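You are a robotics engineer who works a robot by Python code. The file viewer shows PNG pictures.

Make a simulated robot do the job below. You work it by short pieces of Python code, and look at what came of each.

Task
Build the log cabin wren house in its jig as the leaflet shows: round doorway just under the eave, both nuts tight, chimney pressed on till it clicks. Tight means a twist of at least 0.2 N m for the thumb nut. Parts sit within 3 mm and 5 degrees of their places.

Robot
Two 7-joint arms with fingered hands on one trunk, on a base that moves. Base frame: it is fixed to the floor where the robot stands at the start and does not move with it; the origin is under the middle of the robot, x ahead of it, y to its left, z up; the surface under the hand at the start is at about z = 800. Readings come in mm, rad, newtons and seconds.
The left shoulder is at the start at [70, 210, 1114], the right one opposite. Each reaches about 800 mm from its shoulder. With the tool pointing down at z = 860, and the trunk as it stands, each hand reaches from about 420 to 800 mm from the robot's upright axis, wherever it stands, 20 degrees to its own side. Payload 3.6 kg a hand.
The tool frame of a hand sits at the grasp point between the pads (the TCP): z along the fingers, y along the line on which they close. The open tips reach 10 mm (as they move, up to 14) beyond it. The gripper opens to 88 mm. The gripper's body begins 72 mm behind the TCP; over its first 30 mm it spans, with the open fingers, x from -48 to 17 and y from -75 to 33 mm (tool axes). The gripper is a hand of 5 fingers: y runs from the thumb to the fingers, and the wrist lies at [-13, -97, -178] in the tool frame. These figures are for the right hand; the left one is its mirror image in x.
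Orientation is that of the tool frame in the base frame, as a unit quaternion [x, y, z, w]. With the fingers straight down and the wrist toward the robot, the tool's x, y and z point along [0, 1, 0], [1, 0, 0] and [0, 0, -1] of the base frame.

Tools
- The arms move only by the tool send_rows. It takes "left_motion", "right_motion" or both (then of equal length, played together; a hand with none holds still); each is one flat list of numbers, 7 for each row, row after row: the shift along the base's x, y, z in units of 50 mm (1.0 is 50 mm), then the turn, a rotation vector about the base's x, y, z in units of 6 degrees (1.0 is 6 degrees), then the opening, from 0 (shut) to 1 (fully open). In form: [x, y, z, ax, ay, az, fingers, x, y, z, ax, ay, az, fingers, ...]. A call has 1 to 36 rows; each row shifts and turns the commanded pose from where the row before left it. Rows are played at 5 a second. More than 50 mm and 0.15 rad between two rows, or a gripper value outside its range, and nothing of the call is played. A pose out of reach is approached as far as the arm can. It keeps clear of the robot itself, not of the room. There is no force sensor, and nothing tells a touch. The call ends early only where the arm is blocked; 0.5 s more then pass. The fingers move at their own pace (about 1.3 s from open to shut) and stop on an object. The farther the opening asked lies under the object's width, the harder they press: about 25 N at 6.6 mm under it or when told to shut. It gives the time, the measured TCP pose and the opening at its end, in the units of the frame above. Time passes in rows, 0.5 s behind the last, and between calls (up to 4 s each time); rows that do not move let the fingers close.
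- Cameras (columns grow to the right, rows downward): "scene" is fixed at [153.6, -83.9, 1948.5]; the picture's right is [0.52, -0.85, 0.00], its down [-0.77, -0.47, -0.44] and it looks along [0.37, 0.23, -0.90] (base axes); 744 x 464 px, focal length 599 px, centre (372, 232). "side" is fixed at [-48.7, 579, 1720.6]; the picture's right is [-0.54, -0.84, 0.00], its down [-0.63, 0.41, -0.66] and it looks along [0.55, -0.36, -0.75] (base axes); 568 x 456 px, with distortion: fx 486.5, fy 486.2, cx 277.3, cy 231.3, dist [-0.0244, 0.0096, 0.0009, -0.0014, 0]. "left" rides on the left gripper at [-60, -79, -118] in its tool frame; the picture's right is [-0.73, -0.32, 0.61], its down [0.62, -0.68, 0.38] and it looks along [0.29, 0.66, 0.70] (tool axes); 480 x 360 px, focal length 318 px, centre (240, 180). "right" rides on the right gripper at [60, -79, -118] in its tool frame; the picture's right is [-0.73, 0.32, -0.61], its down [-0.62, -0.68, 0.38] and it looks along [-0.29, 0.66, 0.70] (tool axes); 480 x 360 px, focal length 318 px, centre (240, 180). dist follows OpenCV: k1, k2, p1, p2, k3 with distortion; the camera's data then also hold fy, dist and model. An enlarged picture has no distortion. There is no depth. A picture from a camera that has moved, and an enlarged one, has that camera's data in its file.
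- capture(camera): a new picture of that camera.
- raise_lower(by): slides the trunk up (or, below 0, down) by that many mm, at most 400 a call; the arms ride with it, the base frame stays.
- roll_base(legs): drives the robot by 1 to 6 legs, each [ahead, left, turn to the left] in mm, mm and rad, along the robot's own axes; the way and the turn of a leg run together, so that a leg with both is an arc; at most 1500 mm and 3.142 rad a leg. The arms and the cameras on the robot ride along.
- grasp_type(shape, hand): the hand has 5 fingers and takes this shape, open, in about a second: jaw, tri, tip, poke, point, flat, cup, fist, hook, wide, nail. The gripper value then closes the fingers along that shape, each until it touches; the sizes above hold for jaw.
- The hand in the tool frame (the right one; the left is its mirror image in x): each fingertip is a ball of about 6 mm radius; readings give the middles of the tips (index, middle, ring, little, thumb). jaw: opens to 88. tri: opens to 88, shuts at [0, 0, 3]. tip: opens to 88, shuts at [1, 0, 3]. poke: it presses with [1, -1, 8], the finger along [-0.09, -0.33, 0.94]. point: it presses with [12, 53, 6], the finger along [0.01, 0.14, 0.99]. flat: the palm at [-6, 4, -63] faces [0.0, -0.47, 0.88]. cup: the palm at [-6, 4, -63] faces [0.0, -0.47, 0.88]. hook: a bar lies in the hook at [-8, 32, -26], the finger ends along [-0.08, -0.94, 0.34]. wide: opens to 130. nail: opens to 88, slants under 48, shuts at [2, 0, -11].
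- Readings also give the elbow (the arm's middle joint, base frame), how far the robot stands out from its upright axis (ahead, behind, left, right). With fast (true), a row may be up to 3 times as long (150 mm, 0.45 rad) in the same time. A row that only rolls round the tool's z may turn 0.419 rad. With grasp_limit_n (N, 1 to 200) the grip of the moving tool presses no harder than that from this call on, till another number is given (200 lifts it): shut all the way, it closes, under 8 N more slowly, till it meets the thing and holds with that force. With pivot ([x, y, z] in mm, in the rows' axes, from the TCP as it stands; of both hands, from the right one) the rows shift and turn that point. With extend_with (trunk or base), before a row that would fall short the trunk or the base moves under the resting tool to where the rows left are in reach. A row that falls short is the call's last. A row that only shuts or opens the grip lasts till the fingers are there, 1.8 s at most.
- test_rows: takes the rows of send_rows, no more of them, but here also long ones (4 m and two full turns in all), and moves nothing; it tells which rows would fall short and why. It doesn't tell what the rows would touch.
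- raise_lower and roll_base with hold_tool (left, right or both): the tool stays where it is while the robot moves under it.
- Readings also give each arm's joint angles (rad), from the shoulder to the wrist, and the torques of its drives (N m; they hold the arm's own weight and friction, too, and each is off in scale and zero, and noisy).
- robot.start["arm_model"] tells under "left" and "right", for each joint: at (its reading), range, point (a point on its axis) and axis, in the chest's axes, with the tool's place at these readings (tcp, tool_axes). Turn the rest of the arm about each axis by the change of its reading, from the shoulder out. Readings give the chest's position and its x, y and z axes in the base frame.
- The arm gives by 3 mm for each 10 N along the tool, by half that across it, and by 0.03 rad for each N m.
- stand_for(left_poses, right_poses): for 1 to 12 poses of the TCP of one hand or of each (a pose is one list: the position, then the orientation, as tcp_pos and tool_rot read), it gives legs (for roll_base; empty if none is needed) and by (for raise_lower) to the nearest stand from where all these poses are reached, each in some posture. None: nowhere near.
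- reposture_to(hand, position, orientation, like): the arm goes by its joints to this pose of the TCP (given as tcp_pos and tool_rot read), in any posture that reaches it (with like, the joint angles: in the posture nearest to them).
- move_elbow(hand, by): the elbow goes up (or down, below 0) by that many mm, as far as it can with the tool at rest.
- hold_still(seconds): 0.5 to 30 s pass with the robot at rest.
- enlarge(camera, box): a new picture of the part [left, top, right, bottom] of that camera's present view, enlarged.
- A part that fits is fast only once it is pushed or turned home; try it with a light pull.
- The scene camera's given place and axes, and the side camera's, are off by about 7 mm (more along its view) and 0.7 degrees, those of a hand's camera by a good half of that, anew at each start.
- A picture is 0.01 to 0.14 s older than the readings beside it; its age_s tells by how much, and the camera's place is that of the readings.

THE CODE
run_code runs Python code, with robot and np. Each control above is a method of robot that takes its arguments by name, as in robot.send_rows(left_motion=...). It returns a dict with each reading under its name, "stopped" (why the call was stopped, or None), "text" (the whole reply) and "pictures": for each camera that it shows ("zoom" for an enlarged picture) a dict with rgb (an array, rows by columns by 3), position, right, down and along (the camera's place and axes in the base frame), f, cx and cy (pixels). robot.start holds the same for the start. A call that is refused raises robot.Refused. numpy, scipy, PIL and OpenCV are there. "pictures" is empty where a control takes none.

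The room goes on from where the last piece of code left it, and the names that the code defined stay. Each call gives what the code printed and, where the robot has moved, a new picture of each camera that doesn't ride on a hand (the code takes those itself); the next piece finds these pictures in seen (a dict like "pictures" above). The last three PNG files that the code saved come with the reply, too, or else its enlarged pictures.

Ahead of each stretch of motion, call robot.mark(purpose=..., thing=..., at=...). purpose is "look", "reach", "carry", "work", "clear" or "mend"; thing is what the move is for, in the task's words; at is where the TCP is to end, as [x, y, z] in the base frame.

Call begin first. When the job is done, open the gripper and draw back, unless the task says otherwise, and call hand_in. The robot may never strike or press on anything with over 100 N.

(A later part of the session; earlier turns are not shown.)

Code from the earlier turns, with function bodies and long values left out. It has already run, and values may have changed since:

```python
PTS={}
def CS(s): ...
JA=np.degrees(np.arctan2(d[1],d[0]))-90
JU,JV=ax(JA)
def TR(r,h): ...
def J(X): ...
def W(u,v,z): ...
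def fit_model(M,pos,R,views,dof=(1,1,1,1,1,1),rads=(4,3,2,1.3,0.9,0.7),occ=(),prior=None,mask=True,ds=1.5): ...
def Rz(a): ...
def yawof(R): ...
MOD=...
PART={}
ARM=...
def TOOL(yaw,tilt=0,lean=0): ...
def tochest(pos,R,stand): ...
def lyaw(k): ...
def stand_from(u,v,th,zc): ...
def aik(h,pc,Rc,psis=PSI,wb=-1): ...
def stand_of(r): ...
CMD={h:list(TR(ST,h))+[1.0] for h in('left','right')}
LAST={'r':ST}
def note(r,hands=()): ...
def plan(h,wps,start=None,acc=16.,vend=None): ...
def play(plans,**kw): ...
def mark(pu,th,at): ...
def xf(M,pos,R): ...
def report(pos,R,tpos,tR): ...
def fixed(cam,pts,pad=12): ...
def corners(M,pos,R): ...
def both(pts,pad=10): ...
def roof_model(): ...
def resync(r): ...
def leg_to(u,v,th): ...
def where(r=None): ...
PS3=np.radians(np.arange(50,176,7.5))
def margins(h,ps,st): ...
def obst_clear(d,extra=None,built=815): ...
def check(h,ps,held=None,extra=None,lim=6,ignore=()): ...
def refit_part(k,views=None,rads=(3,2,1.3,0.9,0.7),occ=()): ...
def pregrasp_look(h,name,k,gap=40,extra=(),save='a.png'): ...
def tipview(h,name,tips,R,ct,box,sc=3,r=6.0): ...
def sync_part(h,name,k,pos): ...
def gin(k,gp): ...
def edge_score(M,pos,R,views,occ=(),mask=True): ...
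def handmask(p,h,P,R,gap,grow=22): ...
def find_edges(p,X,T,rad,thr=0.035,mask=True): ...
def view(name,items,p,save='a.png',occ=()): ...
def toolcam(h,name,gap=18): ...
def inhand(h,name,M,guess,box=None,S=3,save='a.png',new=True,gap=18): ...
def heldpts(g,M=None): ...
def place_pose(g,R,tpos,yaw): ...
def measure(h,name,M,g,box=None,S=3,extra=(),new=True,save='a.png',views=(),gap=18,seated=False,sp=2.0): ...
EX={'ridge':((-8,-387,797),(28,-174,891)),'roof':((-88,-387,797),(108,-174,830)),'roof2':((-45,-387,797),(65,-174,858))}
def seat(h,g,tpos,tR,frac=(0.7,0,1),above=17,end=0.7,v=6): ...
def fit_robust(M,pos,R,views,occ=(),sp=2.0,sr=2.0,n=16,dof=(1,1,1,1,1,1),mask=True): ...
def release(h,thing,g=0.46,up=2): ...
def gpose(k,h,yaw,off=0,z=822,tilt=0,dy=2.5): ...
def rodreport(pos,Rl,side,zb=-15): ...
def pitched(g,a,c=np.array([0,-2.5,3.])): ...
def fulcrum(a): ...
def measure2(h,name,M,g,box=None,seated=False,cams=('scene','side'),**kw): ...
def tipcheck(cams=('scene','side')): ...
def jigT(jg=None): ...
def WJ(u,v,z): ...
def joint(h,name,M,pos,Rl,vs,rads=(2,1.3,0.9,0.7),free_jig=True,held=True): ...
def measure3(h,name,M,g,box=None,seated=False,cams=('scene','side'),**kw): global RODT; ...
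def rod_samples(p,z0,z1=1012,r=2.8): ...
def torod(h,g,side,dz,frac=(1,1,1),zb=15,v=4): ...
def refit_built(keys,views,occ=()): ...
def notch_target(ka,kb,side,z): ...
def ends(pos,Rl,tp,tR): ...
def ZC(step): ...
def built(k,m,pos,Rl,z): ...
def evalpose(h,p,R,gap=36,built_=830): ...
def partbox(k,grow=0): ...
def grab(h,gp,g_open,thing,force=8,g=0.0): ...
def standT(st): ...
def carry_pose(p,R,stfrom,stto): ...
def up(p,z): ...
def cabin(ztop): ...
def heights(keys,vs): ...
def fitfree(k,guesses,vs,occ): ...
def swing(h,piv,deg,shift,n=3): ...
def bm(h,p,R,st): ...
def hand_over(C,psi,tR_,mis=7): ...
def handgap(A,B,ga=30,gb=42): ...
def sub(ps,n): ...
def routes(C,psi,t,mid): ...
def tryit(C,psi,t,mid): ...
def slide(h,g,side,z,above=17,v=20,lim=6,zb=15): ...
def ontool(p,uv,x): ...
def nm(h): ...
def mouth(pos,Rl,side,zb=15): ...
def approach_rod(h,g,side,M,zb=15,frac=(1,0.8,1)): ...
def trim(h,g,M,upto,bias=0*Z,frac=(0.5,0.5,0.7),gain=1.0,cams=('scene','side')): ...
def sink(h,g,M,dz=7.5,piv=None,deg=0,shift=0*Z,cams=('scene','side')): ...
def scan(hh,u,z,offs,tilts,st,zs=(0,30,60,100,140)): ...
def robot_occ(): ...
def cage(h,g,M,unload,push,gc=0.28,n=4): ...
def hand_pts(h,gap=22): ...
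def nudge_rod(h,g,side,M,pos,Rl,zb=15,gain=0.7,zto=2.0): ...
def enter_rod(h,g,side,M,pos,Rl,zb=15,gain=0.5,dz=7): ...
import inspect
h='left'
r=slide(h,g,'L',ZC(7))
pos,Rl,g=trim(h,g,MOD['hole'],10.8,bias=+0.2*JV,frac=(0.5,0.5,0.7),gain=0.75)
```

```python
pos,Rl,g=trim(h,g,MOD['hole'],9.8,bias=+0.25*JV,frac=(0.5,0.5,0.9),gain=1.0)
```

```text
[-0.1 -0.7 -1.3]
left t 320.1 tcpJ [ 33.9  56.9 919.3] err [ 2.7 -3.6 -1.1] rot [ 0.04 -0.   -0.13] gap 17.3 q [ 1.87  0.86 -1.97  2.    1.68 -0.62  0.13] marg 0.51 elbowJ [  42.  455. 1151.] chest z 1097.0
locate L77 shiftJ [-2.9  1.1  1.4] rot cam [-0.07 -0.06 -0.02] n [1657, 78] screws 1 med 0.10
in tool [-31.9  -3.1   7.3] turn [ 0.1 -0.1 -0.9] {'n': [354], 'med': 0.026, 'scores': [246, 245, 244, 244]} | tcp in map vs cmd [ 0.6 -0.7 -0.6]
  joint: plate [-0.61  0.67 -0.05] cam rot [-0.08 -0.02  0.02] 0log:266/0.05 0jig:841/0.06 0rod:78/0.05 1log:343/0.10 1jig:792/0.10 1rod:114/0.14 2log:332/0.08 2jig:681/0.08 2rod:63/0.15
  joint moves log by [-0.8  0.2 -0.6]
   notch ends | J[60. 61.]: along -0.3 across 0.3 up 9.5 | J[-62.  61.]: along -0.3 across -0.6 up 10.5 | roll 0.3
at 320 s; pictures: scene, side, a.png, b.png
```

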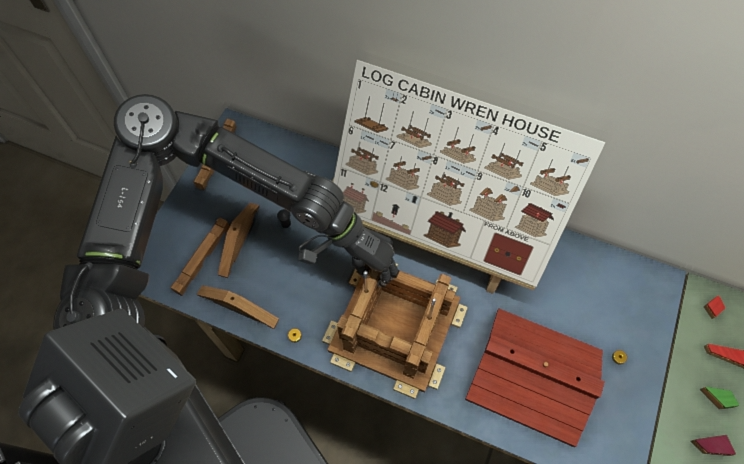

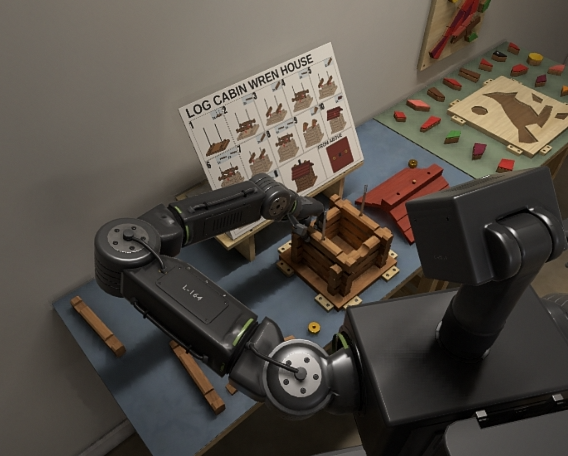

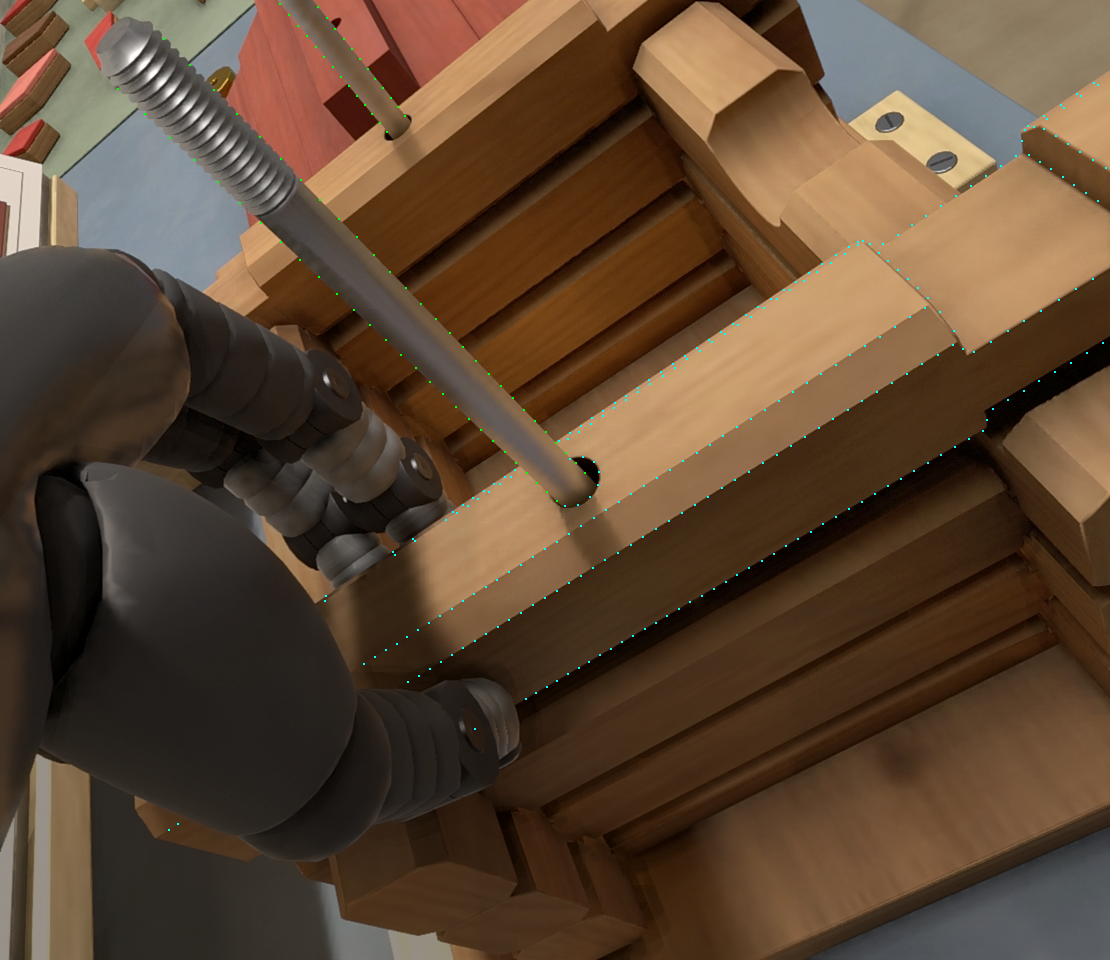

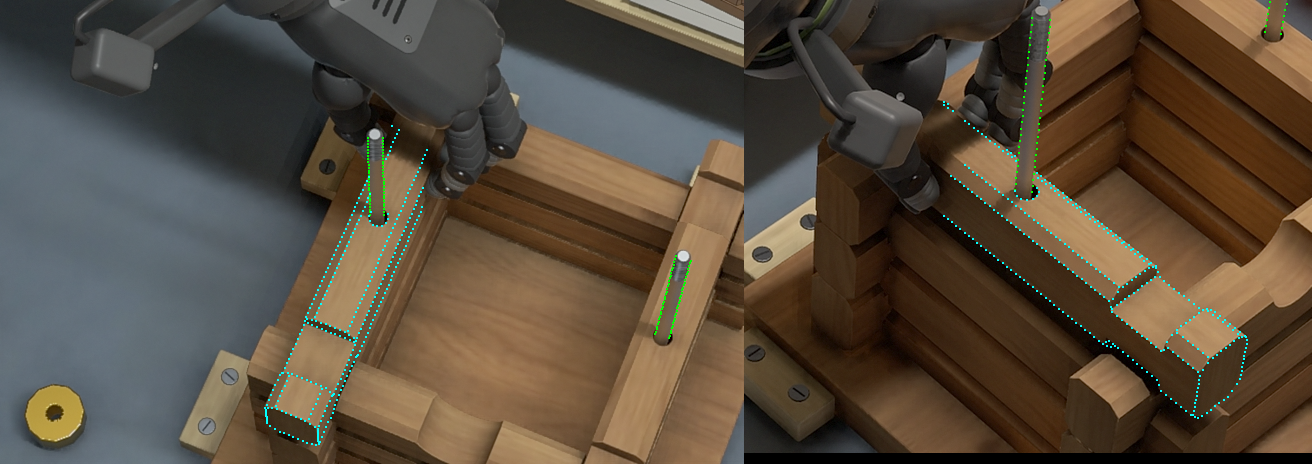

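```python
pos,Rl,g=sink(h,g,MOD['hole'],dz=8.0)
```

```text
left t 321.1 tcpJ [ 34.8  56.8 911. ] err [ 3.4 -3.6 -0.9] rot [ 0.04 -0.   -0.13] gap 17.3 q [ 1.86  0.85 -1.97  2.    1.66 -0.61  0.14] marg 0.51 elbowJ [  41.  453. 1152.] chest z 1097.0
locate L78 shiftJ [-0.9  2.8  0.6] rot cam [-0.11  0.01 -0.03] n [1605, 75] screws 0 med 0.09
in tool [-31.8  -3.2   6.9] turn [-0.2 -0.1  0. ] {'n': [343], 'med': 0.023, 'scores': [240, 240, 240, 240]} | tcp in map vs cmd [ 0.5 -0.9  0.4]
  joint: plate [-0.57  0.66 -0.04] cam rot [-0.13  0.07 -0.02] 0log:259/0.05 0jig:802/0.06 0rod:75/0.06 1log:344/0.12 1jig:802/0.11 1rod:116/0.14 2log:327/0.07 2jig:642/0.09 2rod:59/0.11
  joint moves log by [-0.8  0.3 -0.4]
   notch ends | J[60. 61.]: along -0.3 across -0.0 up 1.8 | J[-62.  61.]: along -0.2 across -0.2 up 4.1 | roll 0.3
at 321 s; pictures: scene, side, a.png, b.png
```

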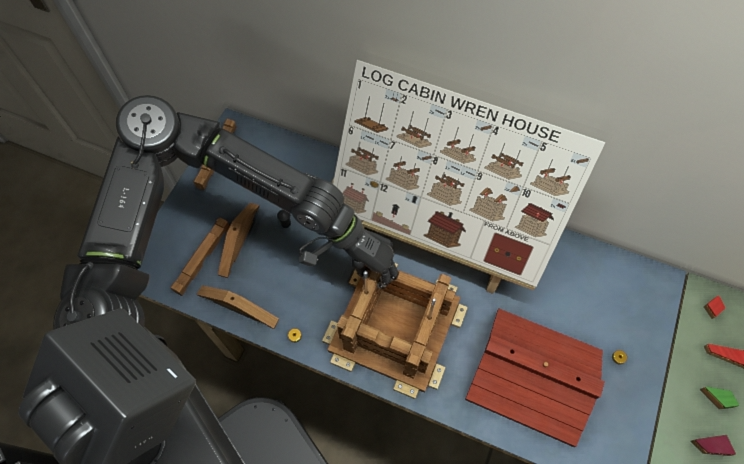

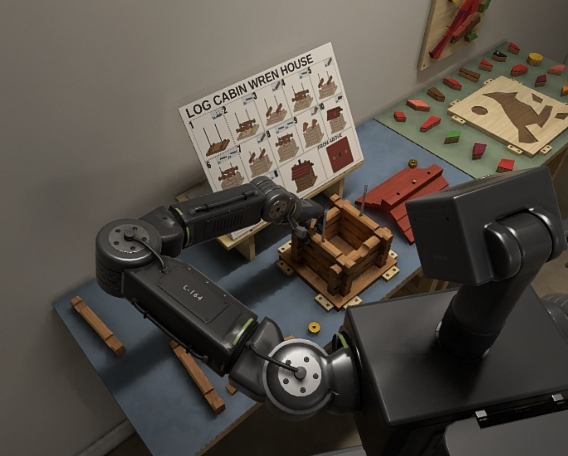

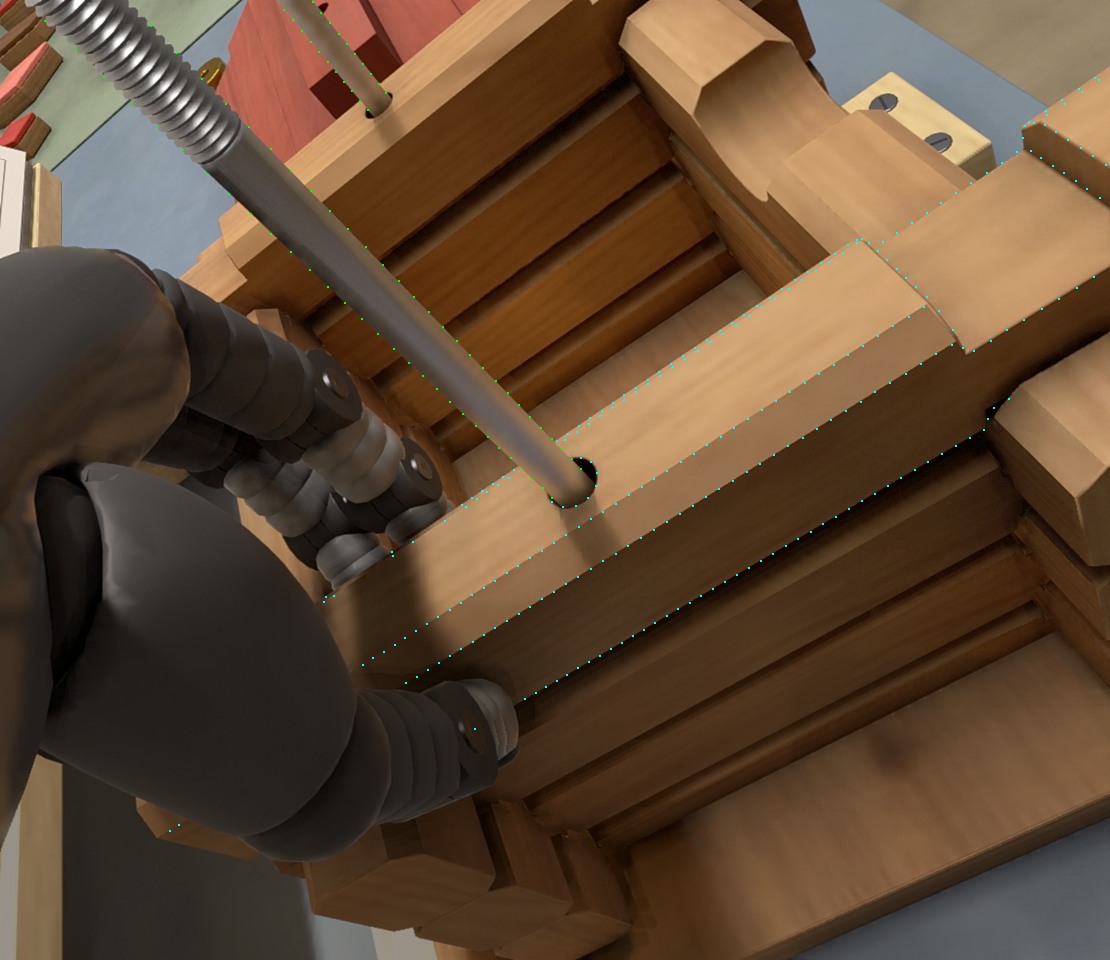

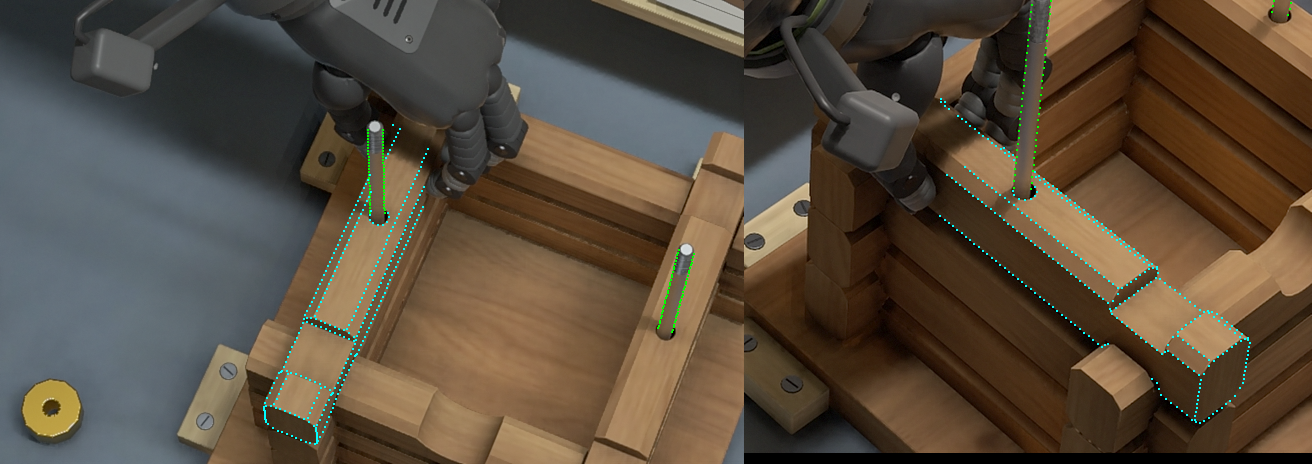

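```python
built('E','hole',pos,Rl,ZC(7))
for k in ('G','G1','G2'):
    a,B,vs=refit_part(k,occ=robot_occ());
    if k=='G': Gfit=(a,B)
    view('',[(MOD[PART[k]['m']],a,B)],vs[0],k.lower()+'.png' if k!='G' else 'a.png')
st=stand_of(LAST['r']);print(st)
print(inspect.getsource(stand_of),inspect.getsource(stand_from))
for k,offs in (('A',(-9,0)),('G',(-31,31)),('G1',(28,))):
    for off in offs:
        for tilt in (0,5,10):
            gp=gpose(k,h,-90+lyaw(k),off=off,z=818,tilt=tilt)
            print(k,off,tilt,J(gp[0]).round(0),margins(h,[(gp[0]+[0,0,40],gp[1],0),(gp[0],gp[1],0),(gp[0]+[0,0,100],gp[1],0)],st))
print(J(PTS['hn1']),J(PTS['hn2']))
```

```text
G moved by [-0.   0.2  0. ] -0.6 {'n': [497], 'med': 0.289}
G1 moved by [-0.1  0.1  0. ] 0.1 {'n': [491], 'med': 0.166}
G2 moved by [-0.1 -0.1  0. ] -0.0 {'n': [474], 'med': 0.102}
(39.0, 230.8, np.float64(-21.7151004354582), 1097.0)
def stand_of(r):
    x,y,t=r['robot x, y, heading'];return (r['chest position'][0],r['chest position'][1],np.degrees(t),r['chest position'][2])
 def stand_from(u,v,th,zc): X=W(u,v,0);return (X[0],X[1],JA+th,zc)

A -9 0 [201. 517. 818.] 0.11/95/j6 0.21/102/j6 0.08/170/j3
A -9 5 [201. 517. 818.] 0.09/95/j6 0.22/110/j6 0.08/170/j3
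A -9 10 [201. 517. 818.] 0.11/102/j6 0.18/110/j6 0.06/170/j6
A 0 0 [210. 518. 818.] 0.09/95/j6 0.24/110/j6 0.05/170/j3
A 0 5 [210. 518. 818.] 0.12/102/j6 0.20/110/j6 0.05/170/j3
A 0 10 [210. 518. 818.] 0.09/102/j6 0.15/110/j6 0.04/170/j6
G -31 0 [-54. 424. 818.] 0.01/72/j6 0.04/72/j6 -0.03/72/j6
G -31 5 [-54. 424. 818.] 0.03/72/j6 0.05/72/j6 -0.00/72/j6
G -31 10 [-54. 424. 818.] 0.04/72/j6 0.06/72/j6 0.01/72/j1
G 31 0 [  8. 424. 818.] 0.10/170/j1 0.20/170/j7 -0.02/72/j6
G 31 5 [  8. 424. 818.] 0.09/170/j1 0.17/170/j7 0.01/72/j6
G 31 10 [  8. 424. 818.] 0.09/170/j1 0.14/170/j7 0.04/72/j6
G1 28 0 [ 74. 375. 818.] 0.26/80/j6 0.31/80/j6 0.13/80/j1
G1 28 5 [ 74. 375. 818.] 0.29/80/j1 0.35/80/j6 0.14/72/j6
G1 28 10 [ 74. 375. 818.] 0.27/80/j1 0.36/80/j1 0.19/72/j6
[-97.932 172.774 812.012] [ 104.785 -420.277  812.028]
at 321 s; pictures: a.png, g1.png, g2.png
```

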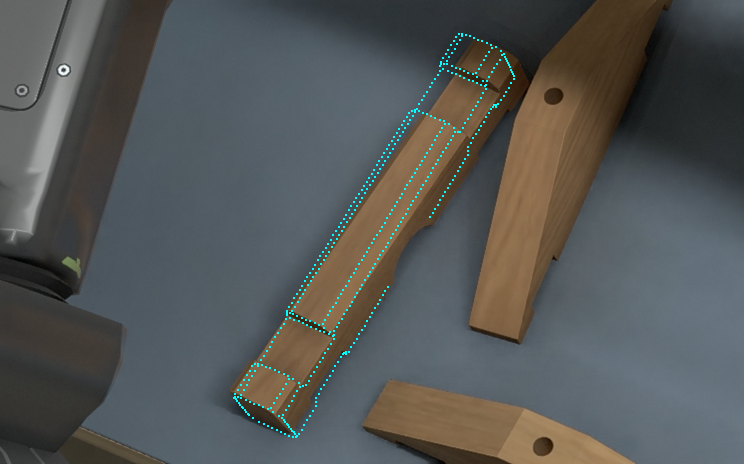

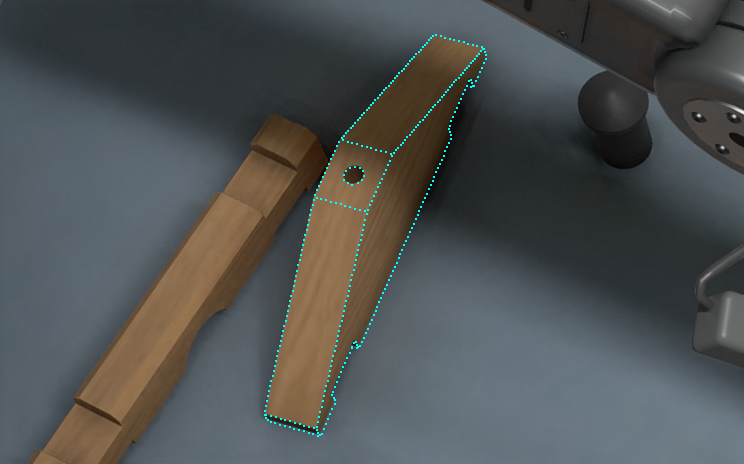

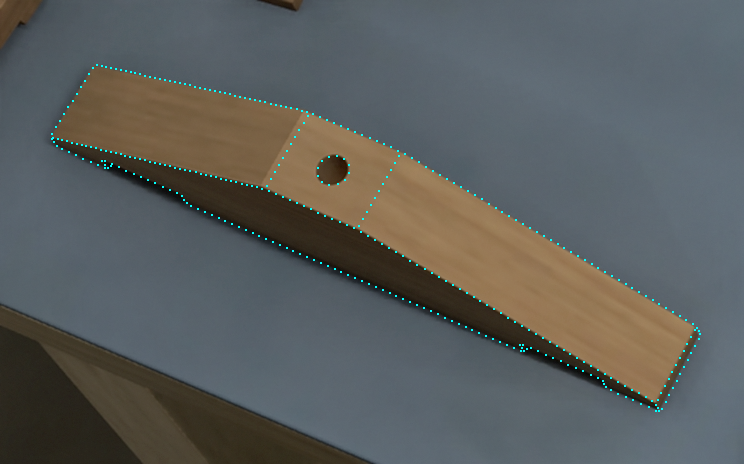

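```python
a=PART['G'];M=MOD[a['m']];vs=[fixed('scene',corners(M,a['pos'],a['R']),6)];res=[]
oc=robot_occ()+xf(MOD['gable'],PART['G1']['pos'],PART['G1']['R'])['H']
for dv in (-2,-4,-6):
    for dy in (-2,-3.5,-5):
        p_,B,info=fit_model(M,a['pos']+dv*JV,Rz(dy)@a['R'],vs,dof=(1,1,0,0,0,1),rads=(3,2,1.3,0.9,0.7),occ=oc)
        res.append((sum(info['n'])/(info['med']+.1),p_,B,info))
res.sort(key=lambda x:-x[0]);_,p_,B,info=res[0];print(J(p_).round(1),yawof(B)-JA,info,[round(x[0]) for x in res])
view('',[(M,p_,B)],vs[0],'a.png',oc);PART['G']['pos']=p_;PART['G']['R']=B
```

```text
[-22.8 424.6 812. ] -4.014841697504193 {'n': [687], 'med': 0.09} [3616, 3592, 3573, 3573, 3573, 3536, 1610, 1542, 1447]
at 321 s; pictures: a.png
```

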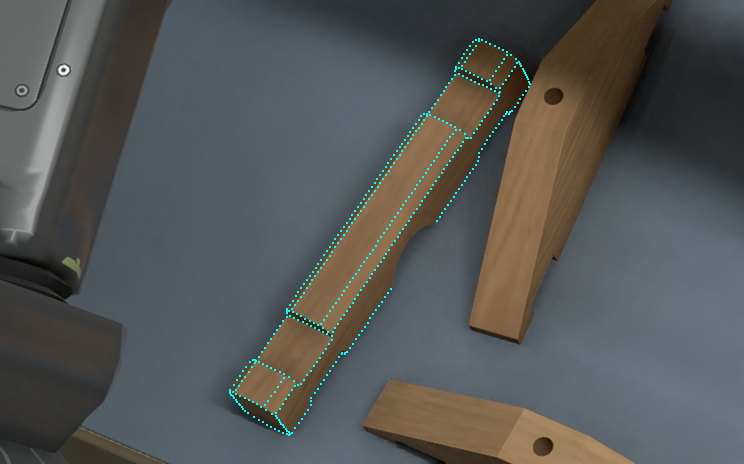

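```python
print([ (np.round(v.min(0),1),np.round(v.max(0),1)) for v in MOD['dup']['V']][:12])
def Pz(p,R): return (np.array(p,float),R,0)
SETS={}
gp=gpose('A',h,-90+lyaw('A'),off=0,z=818,tilt=8);SETS['pickA']=[Pz(gp[0]+[0,0,40],gp[1]),Pz(*gp),Pz(gp[0]+[0,0,90]-30*JV,gp[1])]
SETS['putA']=[Pz(W(63,0,ZC(8)+6),TOOL(0,8)),Pz(W(63,0,1075),TOOL(0,8))]
gp=gpose('G',h,-90+lyaw('G'),off=0,z=821,tilt=2);SETS['pickG']=[Pz(gp[0]+[0,0,40],gp[1]),Pz(*gp),Pz(gp[0]+[0,0,70]+20*JU,gp[1])]
SETS['putG']=[Pz(W(-59,0,ZC(8)+9),TOOL(0,2)),Pz(W(-59,0,ZC(8)+60),TOOL(0,2))]
gp=gpose('G1',h,-90+lyaw('G1'),off=3,z=840,tilt=2);SETS['pickG1']=[Pz(gp[0]+[0,0,40],gp[1]),Pz(*gp),Pz(gp[0]+[0,0,70],gp[1])]
gp=gpose('G2',h,90+lyaw('G2'),off=3,z=840,tilt=2);SETS['pickG2']=[Pz(gp[0]+[0,0,40],gp[1]),Pz(*gp),Pz(gp[0]+[0,0,70],gp[1])]
SETS['putR']=[Pz(W(3,-63,1080),TOOL(-90,2)),Pz(W(3,-63,962),TOOL(-90,2))]
SETS['putL']=[Pz(W(3,59,1080),TOOL(-90,2)),Pz(W(3,59,962),TOOL(-90,2))]
def mm(hh,ps,st):
    o=9
    for p,R,_ in ps:
        ss=[s[0] for s in aik(hh,*tochest(p,R,st),psis=PS3) if s[2][1]<1.57]
        o=min(o,max(ss) if ss else -1)
    return o
for stj in [(-417,230,-30,1097),(-417,230,-30,1163),(-417,230,-30,1230),(-470,230,-30,1097),(-470,200,-30,1130),(-470,150,-20,1130),(-470,100,-10,1130),(-450,100,-20,1163),(-450,0,-10,1163),(-450,0,0,1163)]:
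    s_=stand_from(*stj);print(stj,' '.join('%s %.2f'%(k,mm('left',v,s_)) for k,v in SETS.items()))
```

```text
[(array([-88., -11., -15.]), array([-72.8,  11. ,  15. ])), (array([-49.2, -11. , -15. ]), array([49.2, 11. , 15. ])), (array([ 72.8, -11. , -15. ]), array([88., 11., 15.])), (array([ 48.2, -11. ,  -7.2]), array([73.8, 11. ,  7.2])), (array([-73.8, -11. ,  -7.2]), array([-48.2,  11. ,   7.2]))]
(-417, 230, -30, 1097) pickA 0.04 putA 0.19 pickG 0.02 putG 0.24 pickG1 0.13 pickG2 -0.54 putR 0.61 putL 0.41
(-417, 230, -30, 1163) pickA 0.19 putA 0.20 pickG 0.12 putG 0.21 pickG1 0.26 pickG2 -0.44 putR 0.64 putL 0.40
(-417, 230, -30, 1230) pickA 0.14 putA 0.14 pickG 0.22 putG 0.18 pickG1 0.38 pickG2 -0.34 putR 0.66 putL 0.40
(-470, 230, -30, 1097) pickA -0.02 putA 0.22 pickG 0.13 putG 0.25 pickG1 0.22 pickG2 -0.39 putR 0.57 putL 0.54
(-470, 200, -30, 1130) pickA -1.00 putA 0.17 pickG 0.16 putG 0.22 pickG1 0.21 pickG2 -0.39 putR 0.58 putL 0.51
(-470, 150, -20, 1130) pickA -1.00 putA 0.22 pickG 0.11 putG 0.27 pickG1 0.26 pickG2 -0.31 putR 0.59 putL 0.54
(-470, 100, -10, 1130) pickA -1.00 putA 0.29 pickG 0.20 putG 0.30 pickG1 0.34 pickG2 -0.19 putR 0.54 putL 0.52
(-450, 100, -20, 1163) pickA -1.00 putA 0.20 pickG 0.12 putG 0.20 pickG1 0.22 pickG2 -0.30 putR 0.66 putL 0.42
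(-450, 0, -10, 1163) pickA -1.00 putA 0.21 pickG 0.01 putG 0.07 pickG1 0.19 pickG2 -0.08 putR 0.61 putL 0.48
(-450, 0, 0, 1163) pickA -1.00 putA 0.28 pickG 0.12 putG 0.21 pickG1 0.24 pickG2 -0.01 putR 0.59 putL 0.45
at 321 s; pictures: none, as the robot has not moved
```

```python
P,R,_=CMD[h]
mark('clear','drilled log E',P+[0,0,85]);play({h:[(P,R,0.46)]})
b0={k:TR(LAST['r'],k)[0] for k in CMD}
r=note(robot.raise_lower(by=85));print(r['stopped'],r['chest position'])
for k in CMD:
    d=TR(r,k)[0]-b0[k];print(k,d.round(1));CMD[k][0]=CMD[k][0]+d
heights(['E'],cabin(920))
a,B,vs=refit_part('A',occ=robot_occ());view('',[(MOD['plain'],a,B)],vs[0],'a.png')
P,R,_=CMD[h]
gp=gpose('A',h,-90+lyaw('A'),off=-7,z=818,tilt=8);pre=gp[0]+[0,0,40]
ps=plan(h,[dict(p=P+[0,0,22]+25*JU+45*JV,b=30,v=35),dict(p=W(140,300,1010),b=80),dict(p=pre+[0,0,50]-25*JV,R=gp[1],g=0.5,b=40),dict(p=pre,v=25)])
check(h,ps+plan(h,[dict(p=gp[0])],start=list(ps[-1])),extra=EX)
```

```text
left t 322.7 tcpJ [ 33.   57.4 910.8] err [ 1.6 -2.6 -1.6] rot [ 0.04 -0.   -0.13] gap 39.7 q [ 1.85  0.85 -1.97  2.    1.66 -0.6   0.14] marg 0.51 elbowJ [  38.  456. 1149.] chest z 1097.0
None [38.8, 229.6, 1183.6]
left [ 1.4 -1.1 85.5]
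right [ 1.8 -0.3 85.3]
   E free fit [ -0.9  60.2 904.8] turn [-0.13 -0.03  0.05] {'n': [549, 660], 'med': 0.131}
A moved by [-0.2  0.1  0. ] -0.0 {'n': [358], 'med': 0.176}
20 rows; every row is in reach ; near {'rodL': (28, 'fing')} margin 0.16
at 324 s; pictures: scene, side, a.png
```

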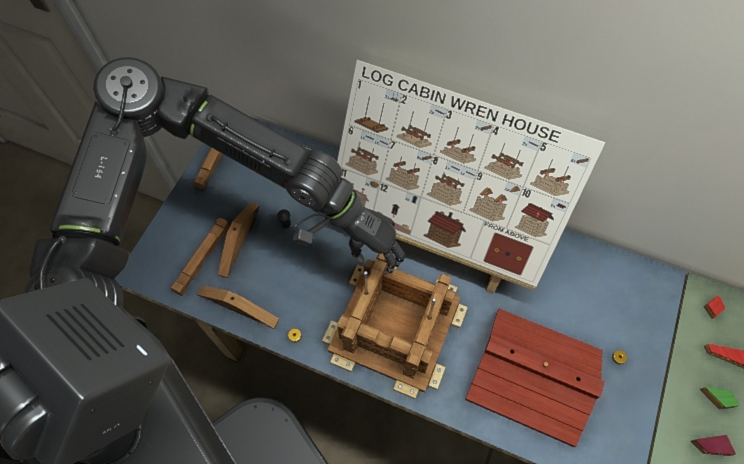

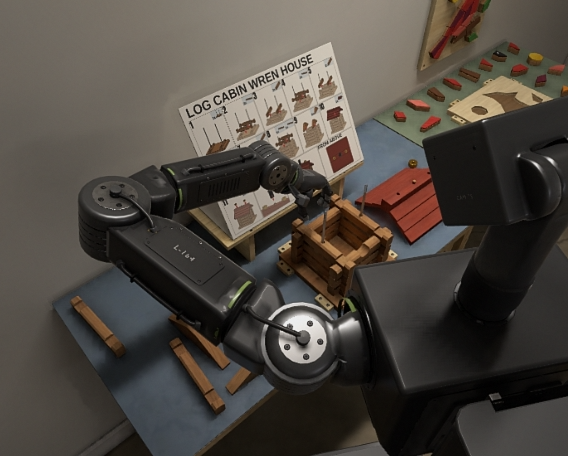

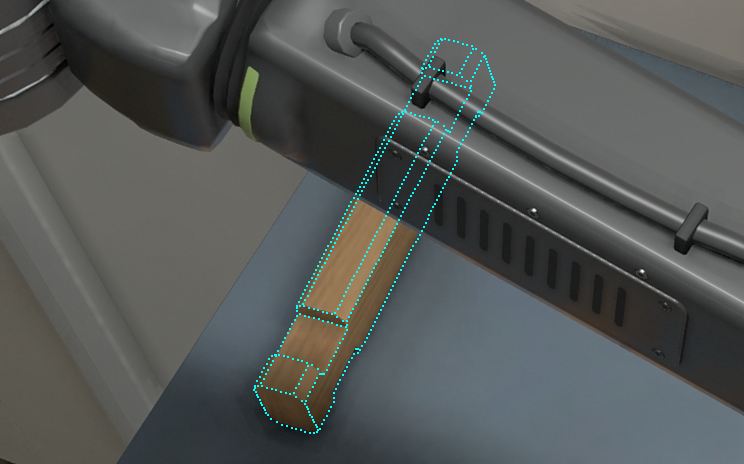

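```python
mark('reach','plain log A',pre);play({h:ps})
n_=nm(h);posA,RA=pregrasp_look(h,n_,'A',gap=43)
```

```text
left t 329.0 tcpJ [201.7 515.5 857.4] err [-1.1 -2.1 -0.6] rot [-0.08  0.02 -0.07] gap 43.6 q [ 1.34  1.45 -1.97  1.    2.8  -1.14 -1.93] marg 0.06 elbowJ [ -52.  609. 1163.] chest z 1187.0
A seen off map by [ 2.1 -4.  -1.6] yaw -0.0 {'n': [387], 'med': 0.114} cam in tool [ -60.1  -75.3 -116.1]
at 329 s; pictures: scene, side, a.png
```

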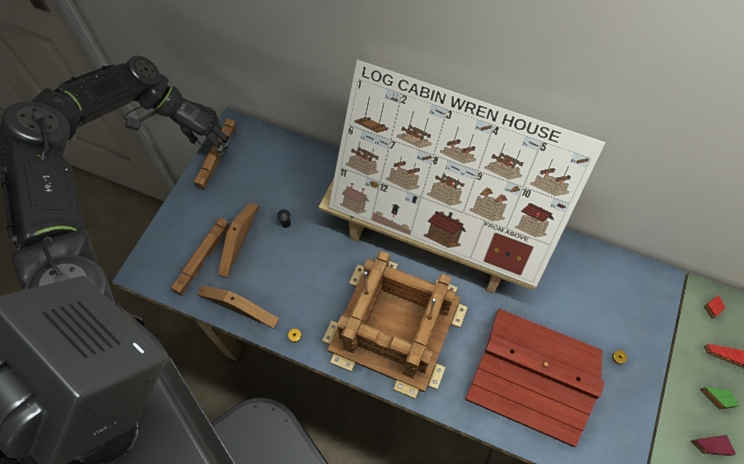

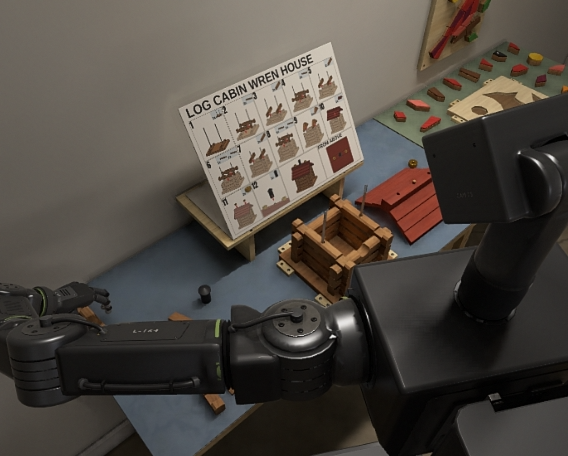

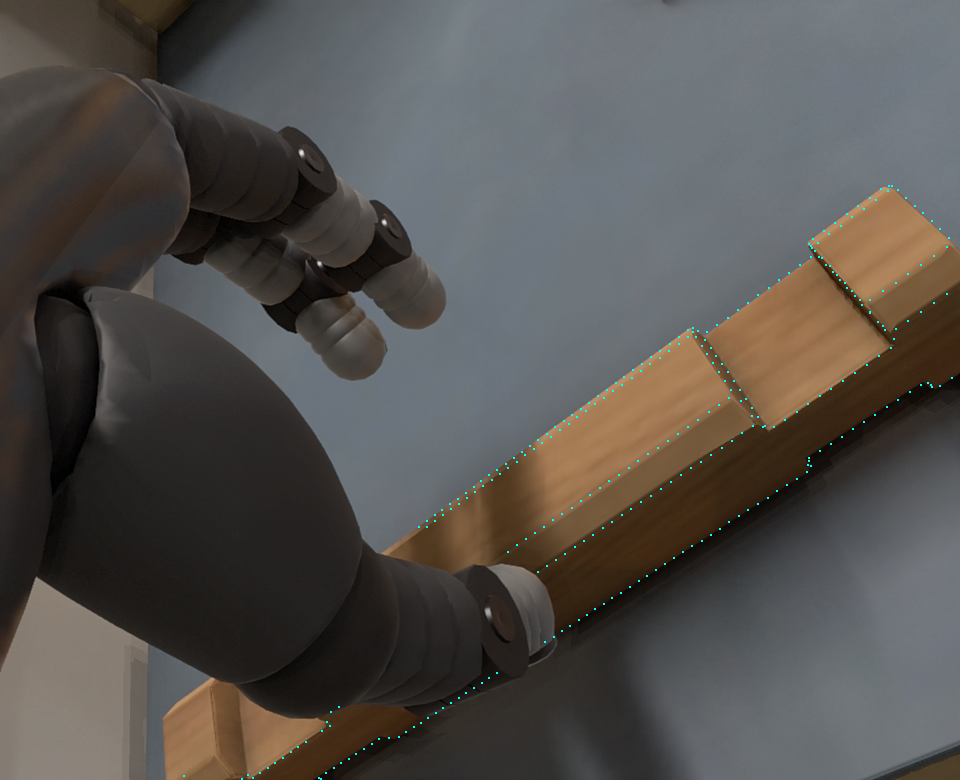

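```python
sync_part(h,n_,'A',posA)
ps=plan(h,[dict(p=gp[0]+[0,0,22],b=8,v=14),dict(p=gp[0],v=14)],acc=10)
if check(h,ps,extra=EX):
    r=grab(h,gp,0.5,'plain log A')
    g=inhand(h,nm(h),MOD['plain'],gin('A',gp))
print(ARM[h]['rng'])
```

```text
tcp in map vs cmd [-3.1  2.9 -1.3]
5 rows; every row is in reach ; near {} margin 0.09
left t 331.9 tcpJ [205.3 513.1 817.8] err [ 2.6 -4.6 -0.2] rot [-0.08  0.13 -0.08] gap 15.1 q [ 1.06  1.35 -1.79  0.87  2.88 -1.15 -2.01] marg -0.02 elbowJ [ -37.  589. 1137.] chest z 1187.0
[[-7.8, 12.6, 3.2], [7.2, 13.7, 2.7], [21.8, -5.8, -49.4], [30.8, -7.2, -54.1], [-0.6, -16.6, 2.9]]
in tool [ 6.1 -0.7  5.6] turn vs guess (tool axes) [ 1.   0.1 -0.7] {'n': [410], 'med': 0.12, 'scores': [323, 323, 323, 322]}
[[-1.152  2.967]
 [-0.401  2.566]
 [-2.566  2.566]
 [ 0.035  2.513]
 [-2.862  2.862]
 [-1.414  1.414]
 [-3.002  3.002]]
at 332 s; pictures: scene, side, a.png
```

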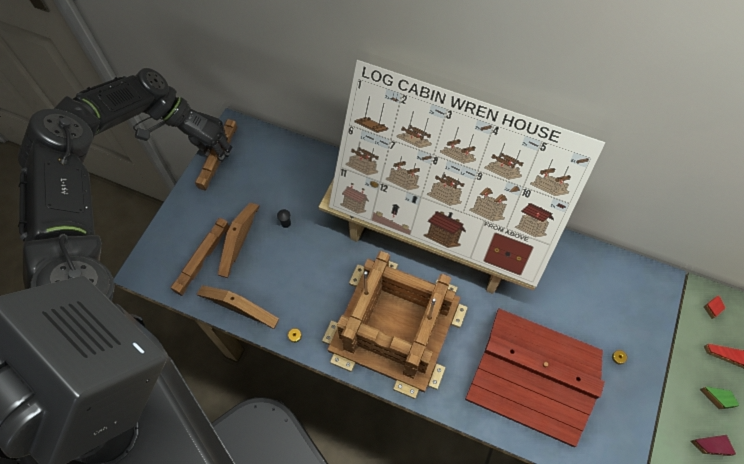

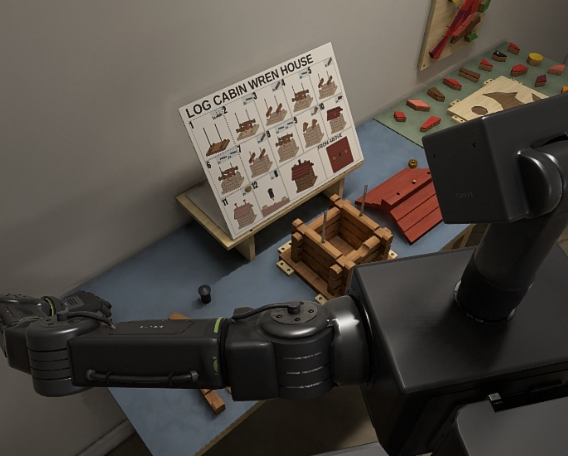

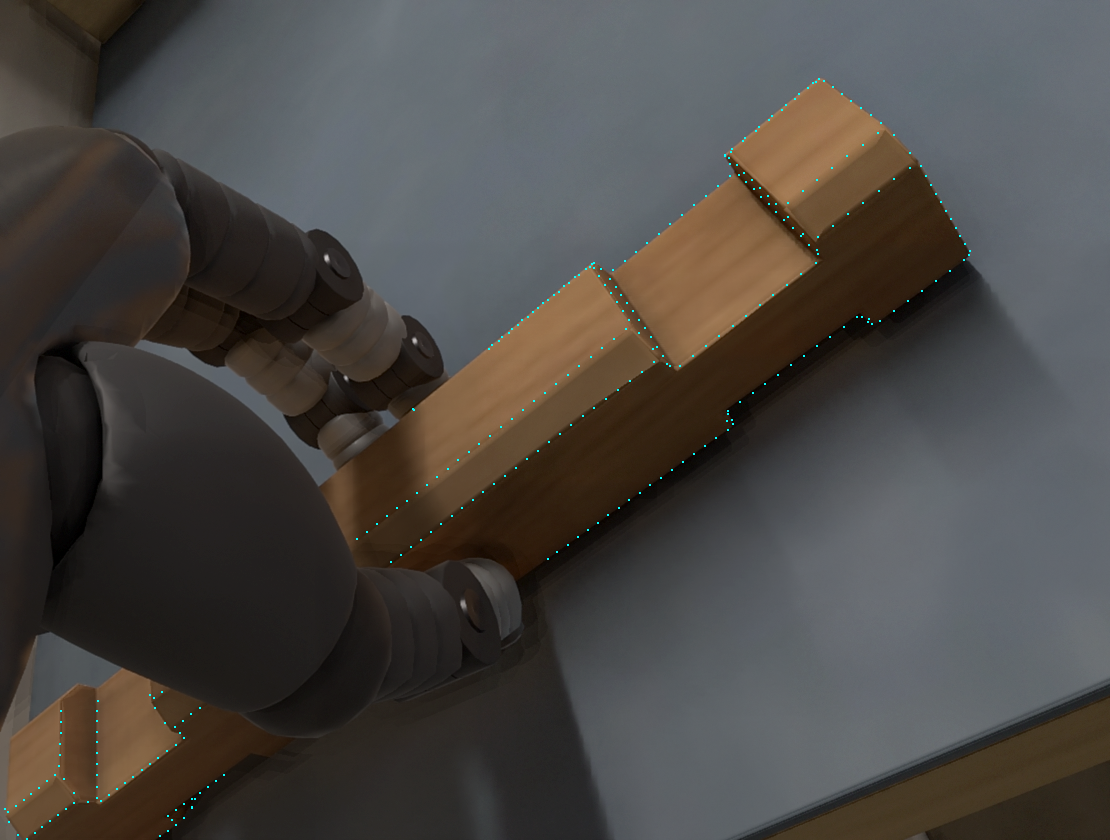

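```python
refit_built(['C','E'],cabin(920))
tp,tR=notch_target('C','E',JU,ZC(8));print(J(tp))
P,R,_=CMD[h]
p,R2=place_pose(g,TOOL(0,8),tp+[0,0,21],90+(yawof(tR)-JA-90+90)%180-90)
print(J(p))
for wp in ([(170,400,960,-70),(110,200,1040,-40)],[(170,400,980,-75),(100,200,1060,-45)]):
    ps=plan(h,[dict(p=P+[0,0,55]-8*JV,b=35,v=25)]+[dict(p=W(*w[:3]),R=TOOL(w[3],8),b=90) for w in wp]+[dict(p=up(p,1025)+4*JU,R=R2,b=45),dict(p=p,v=22)])
    ok=check(h,ps,held=heldpts(g),extra=EX,lim=10)
    if ok: break
if ok:
    mark('carry','plain log A',p);play({h:ps})
    n_=nm(h);pos,Rl,g=measure3(h,n_,MOD['plain'],g,seated=True)
    refit_built(['C','E'],[CS(n_)]+cabin(920),occ=xf(MOD['plain'],pos,Rl)['H'])
    tp,tR=notch_target('C','E',JU,ZC(8));ends(pos,Rl,tp,tR)
```

```text
C lies at [  0.1 -61.7 904.4] yaw 0.32 {'n': [726, 673], 'med': 0.219}
   E lies at [ -0.8  60.1 904.4] yaw 0.18 {'n': [671, 654], 'med': 0.193}
[ 60.186   0.084 919.4  ]
[ 60.056  -6.036 946.01 ]
21 rows; every row is in reach ; near {'rodL': (19, 'palm'), 'rodR': (35, 'palm'), 'rodL_log': (36, 'log')} margin -6.13
left t 337.4 tcpJ [ 63.4 -11.6 946.1] err [ 3.3 -5.6  0.1] rot [ 0.34  0.09 -0.04] gap 15.6 q [ 1.96  0.08 -2.26  1.75  1.17 -1.32  2.29] marg 0.09 elbowJ [   0.  231. 1284.] chest z 1184.8
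locate L81 shiftJ [-0.8 -1.   0.2] rot cam [ 0.01 -0.03  0.  ] n [581, 48] screws 0 med 0.11
in tool [ 5.5 -0.9  5.7] turn [-3.   0.4  0.5] {'n': [390], 'med': 0.092, 'scores': [297, 296, 295, 295]} | tcp in map vs cmd [ 2.3 -7.   0. ]
  joint: plate [-0.52  0.69 -0.03] cam rot [ 0.   -0.04  0.06] 0log:301/0.09 0jig:326/0.10 0rod:60/0.02 1log:233/0.12 1jig:107/0.08 1rod:8/0.16 2log:100/0.11 2jig:234/0.08 2rod:48/0.10
  joint moves log by [-0.7  0.7  0.3]
   C lies at [  0.1 -61.8 904.4] yaw 0.28 {'n': [158, 516, 551], 'med': 0.193}
   E lies at [ -0.9  60.  904.4] yaw 0.04 {'n': [35, 271, 497], 'med': 0.185}
   notch ends | J[ 61. -61.]: along 6.6 across 1.2 up 20.7 | J[60. 61.]: along 6.6 across 2.4 up 21.7 | roll 2.1
at 337 s; pictures: scene, side, a.png, b.png
```

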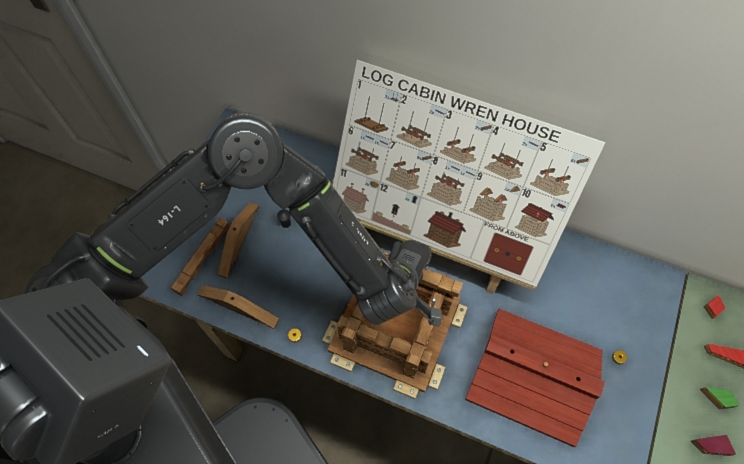

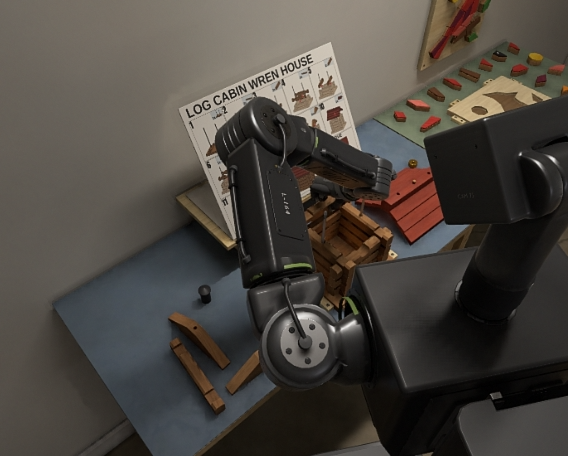

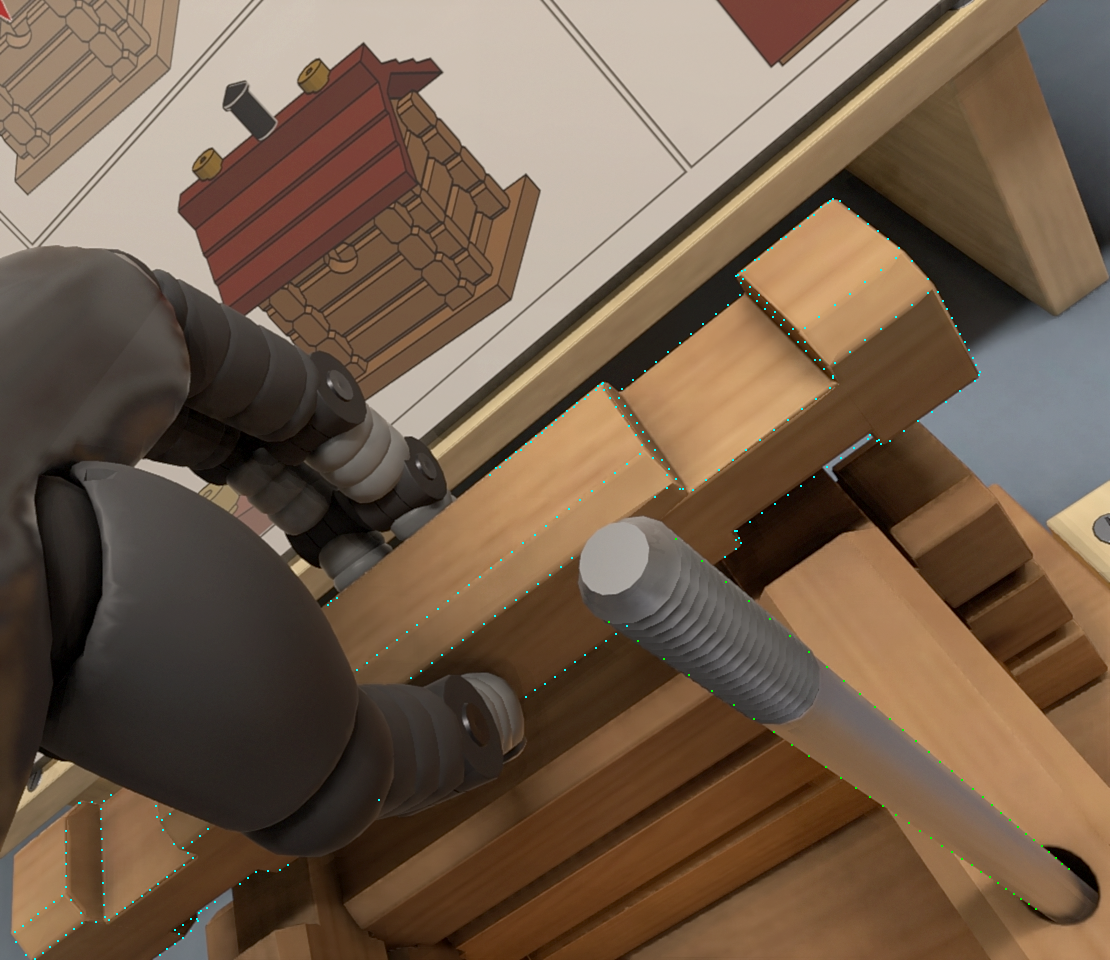

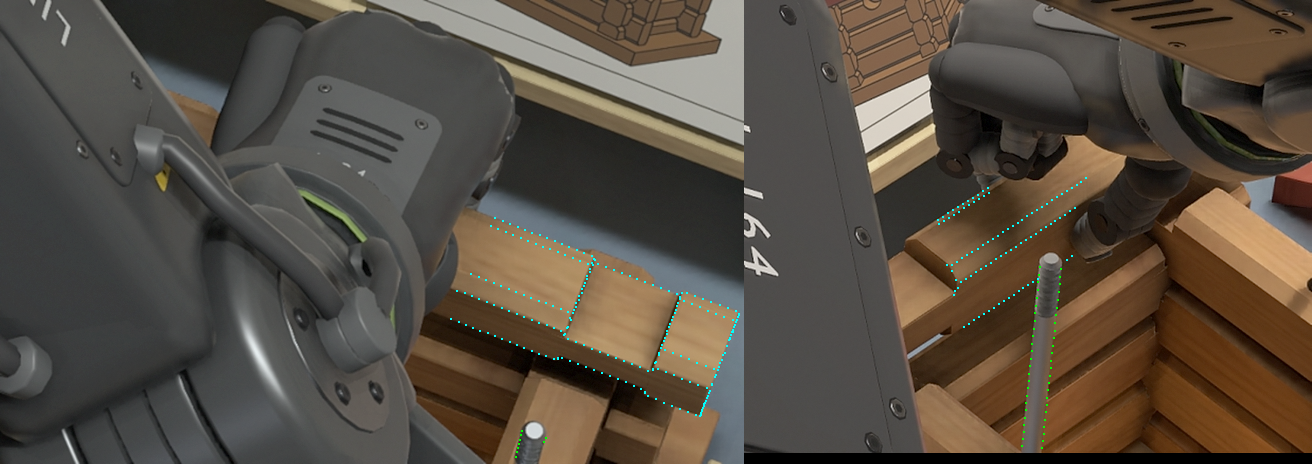

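```python
pos,Rl,g=trim(h,g,MOD['plain'],15.5,frac=(0.5,0.6,0.8),gain=0.92)
```

```text
[-1.3  6.2 -5.7]
left t 338.6 tcpJ [ 61.6  -6.4 940.1] err [ 1.1 -0.2 -0.4] rot [ 0.12 -0.14  0.13] gap 15.6 q [ 1.95  0.1  -2.26  1.77  1.16 -1.32  2.3 ] marg 0.09 elbowJ [   2.  238. 1281.] chest z 1184.8
locate L82 shiftJ [-0.2 -1.4  0.6] rot cam [ 0.02  0.03 -0.05] n [577, 44] screws 0 med 0.13
in tool [ 6.  -0.7  5.4] turn [-0.3 -0.1  1.7] {'n': [385], 'med': 0.081, 'scores': [300, 298, 296, 296]} | tcp in map vs cmd [-0.2 -0.6 -0.1]
  joint: plate [-0.54  0.71 -0.03] cam rot [ 0.03  0.06 -0.06] 0log:279/0.09 0jig:294/0.09 0rod:60/0.07 1log:235/0.11 1jig:118/0.10 2log:95/0.09 2jig:235/0.06 2rod:50/0.12
  joint moves log by [-0.7  0.7  0.2]
   notch ends | J[ 61. -61.]: along 0.0 across -2.3 up 15.3 | J[60. 61.]: along 0.1 across 1.6 up 15.9 | roll 1.2
at 339 s; pictures: scene, side, a.png, b.png
```

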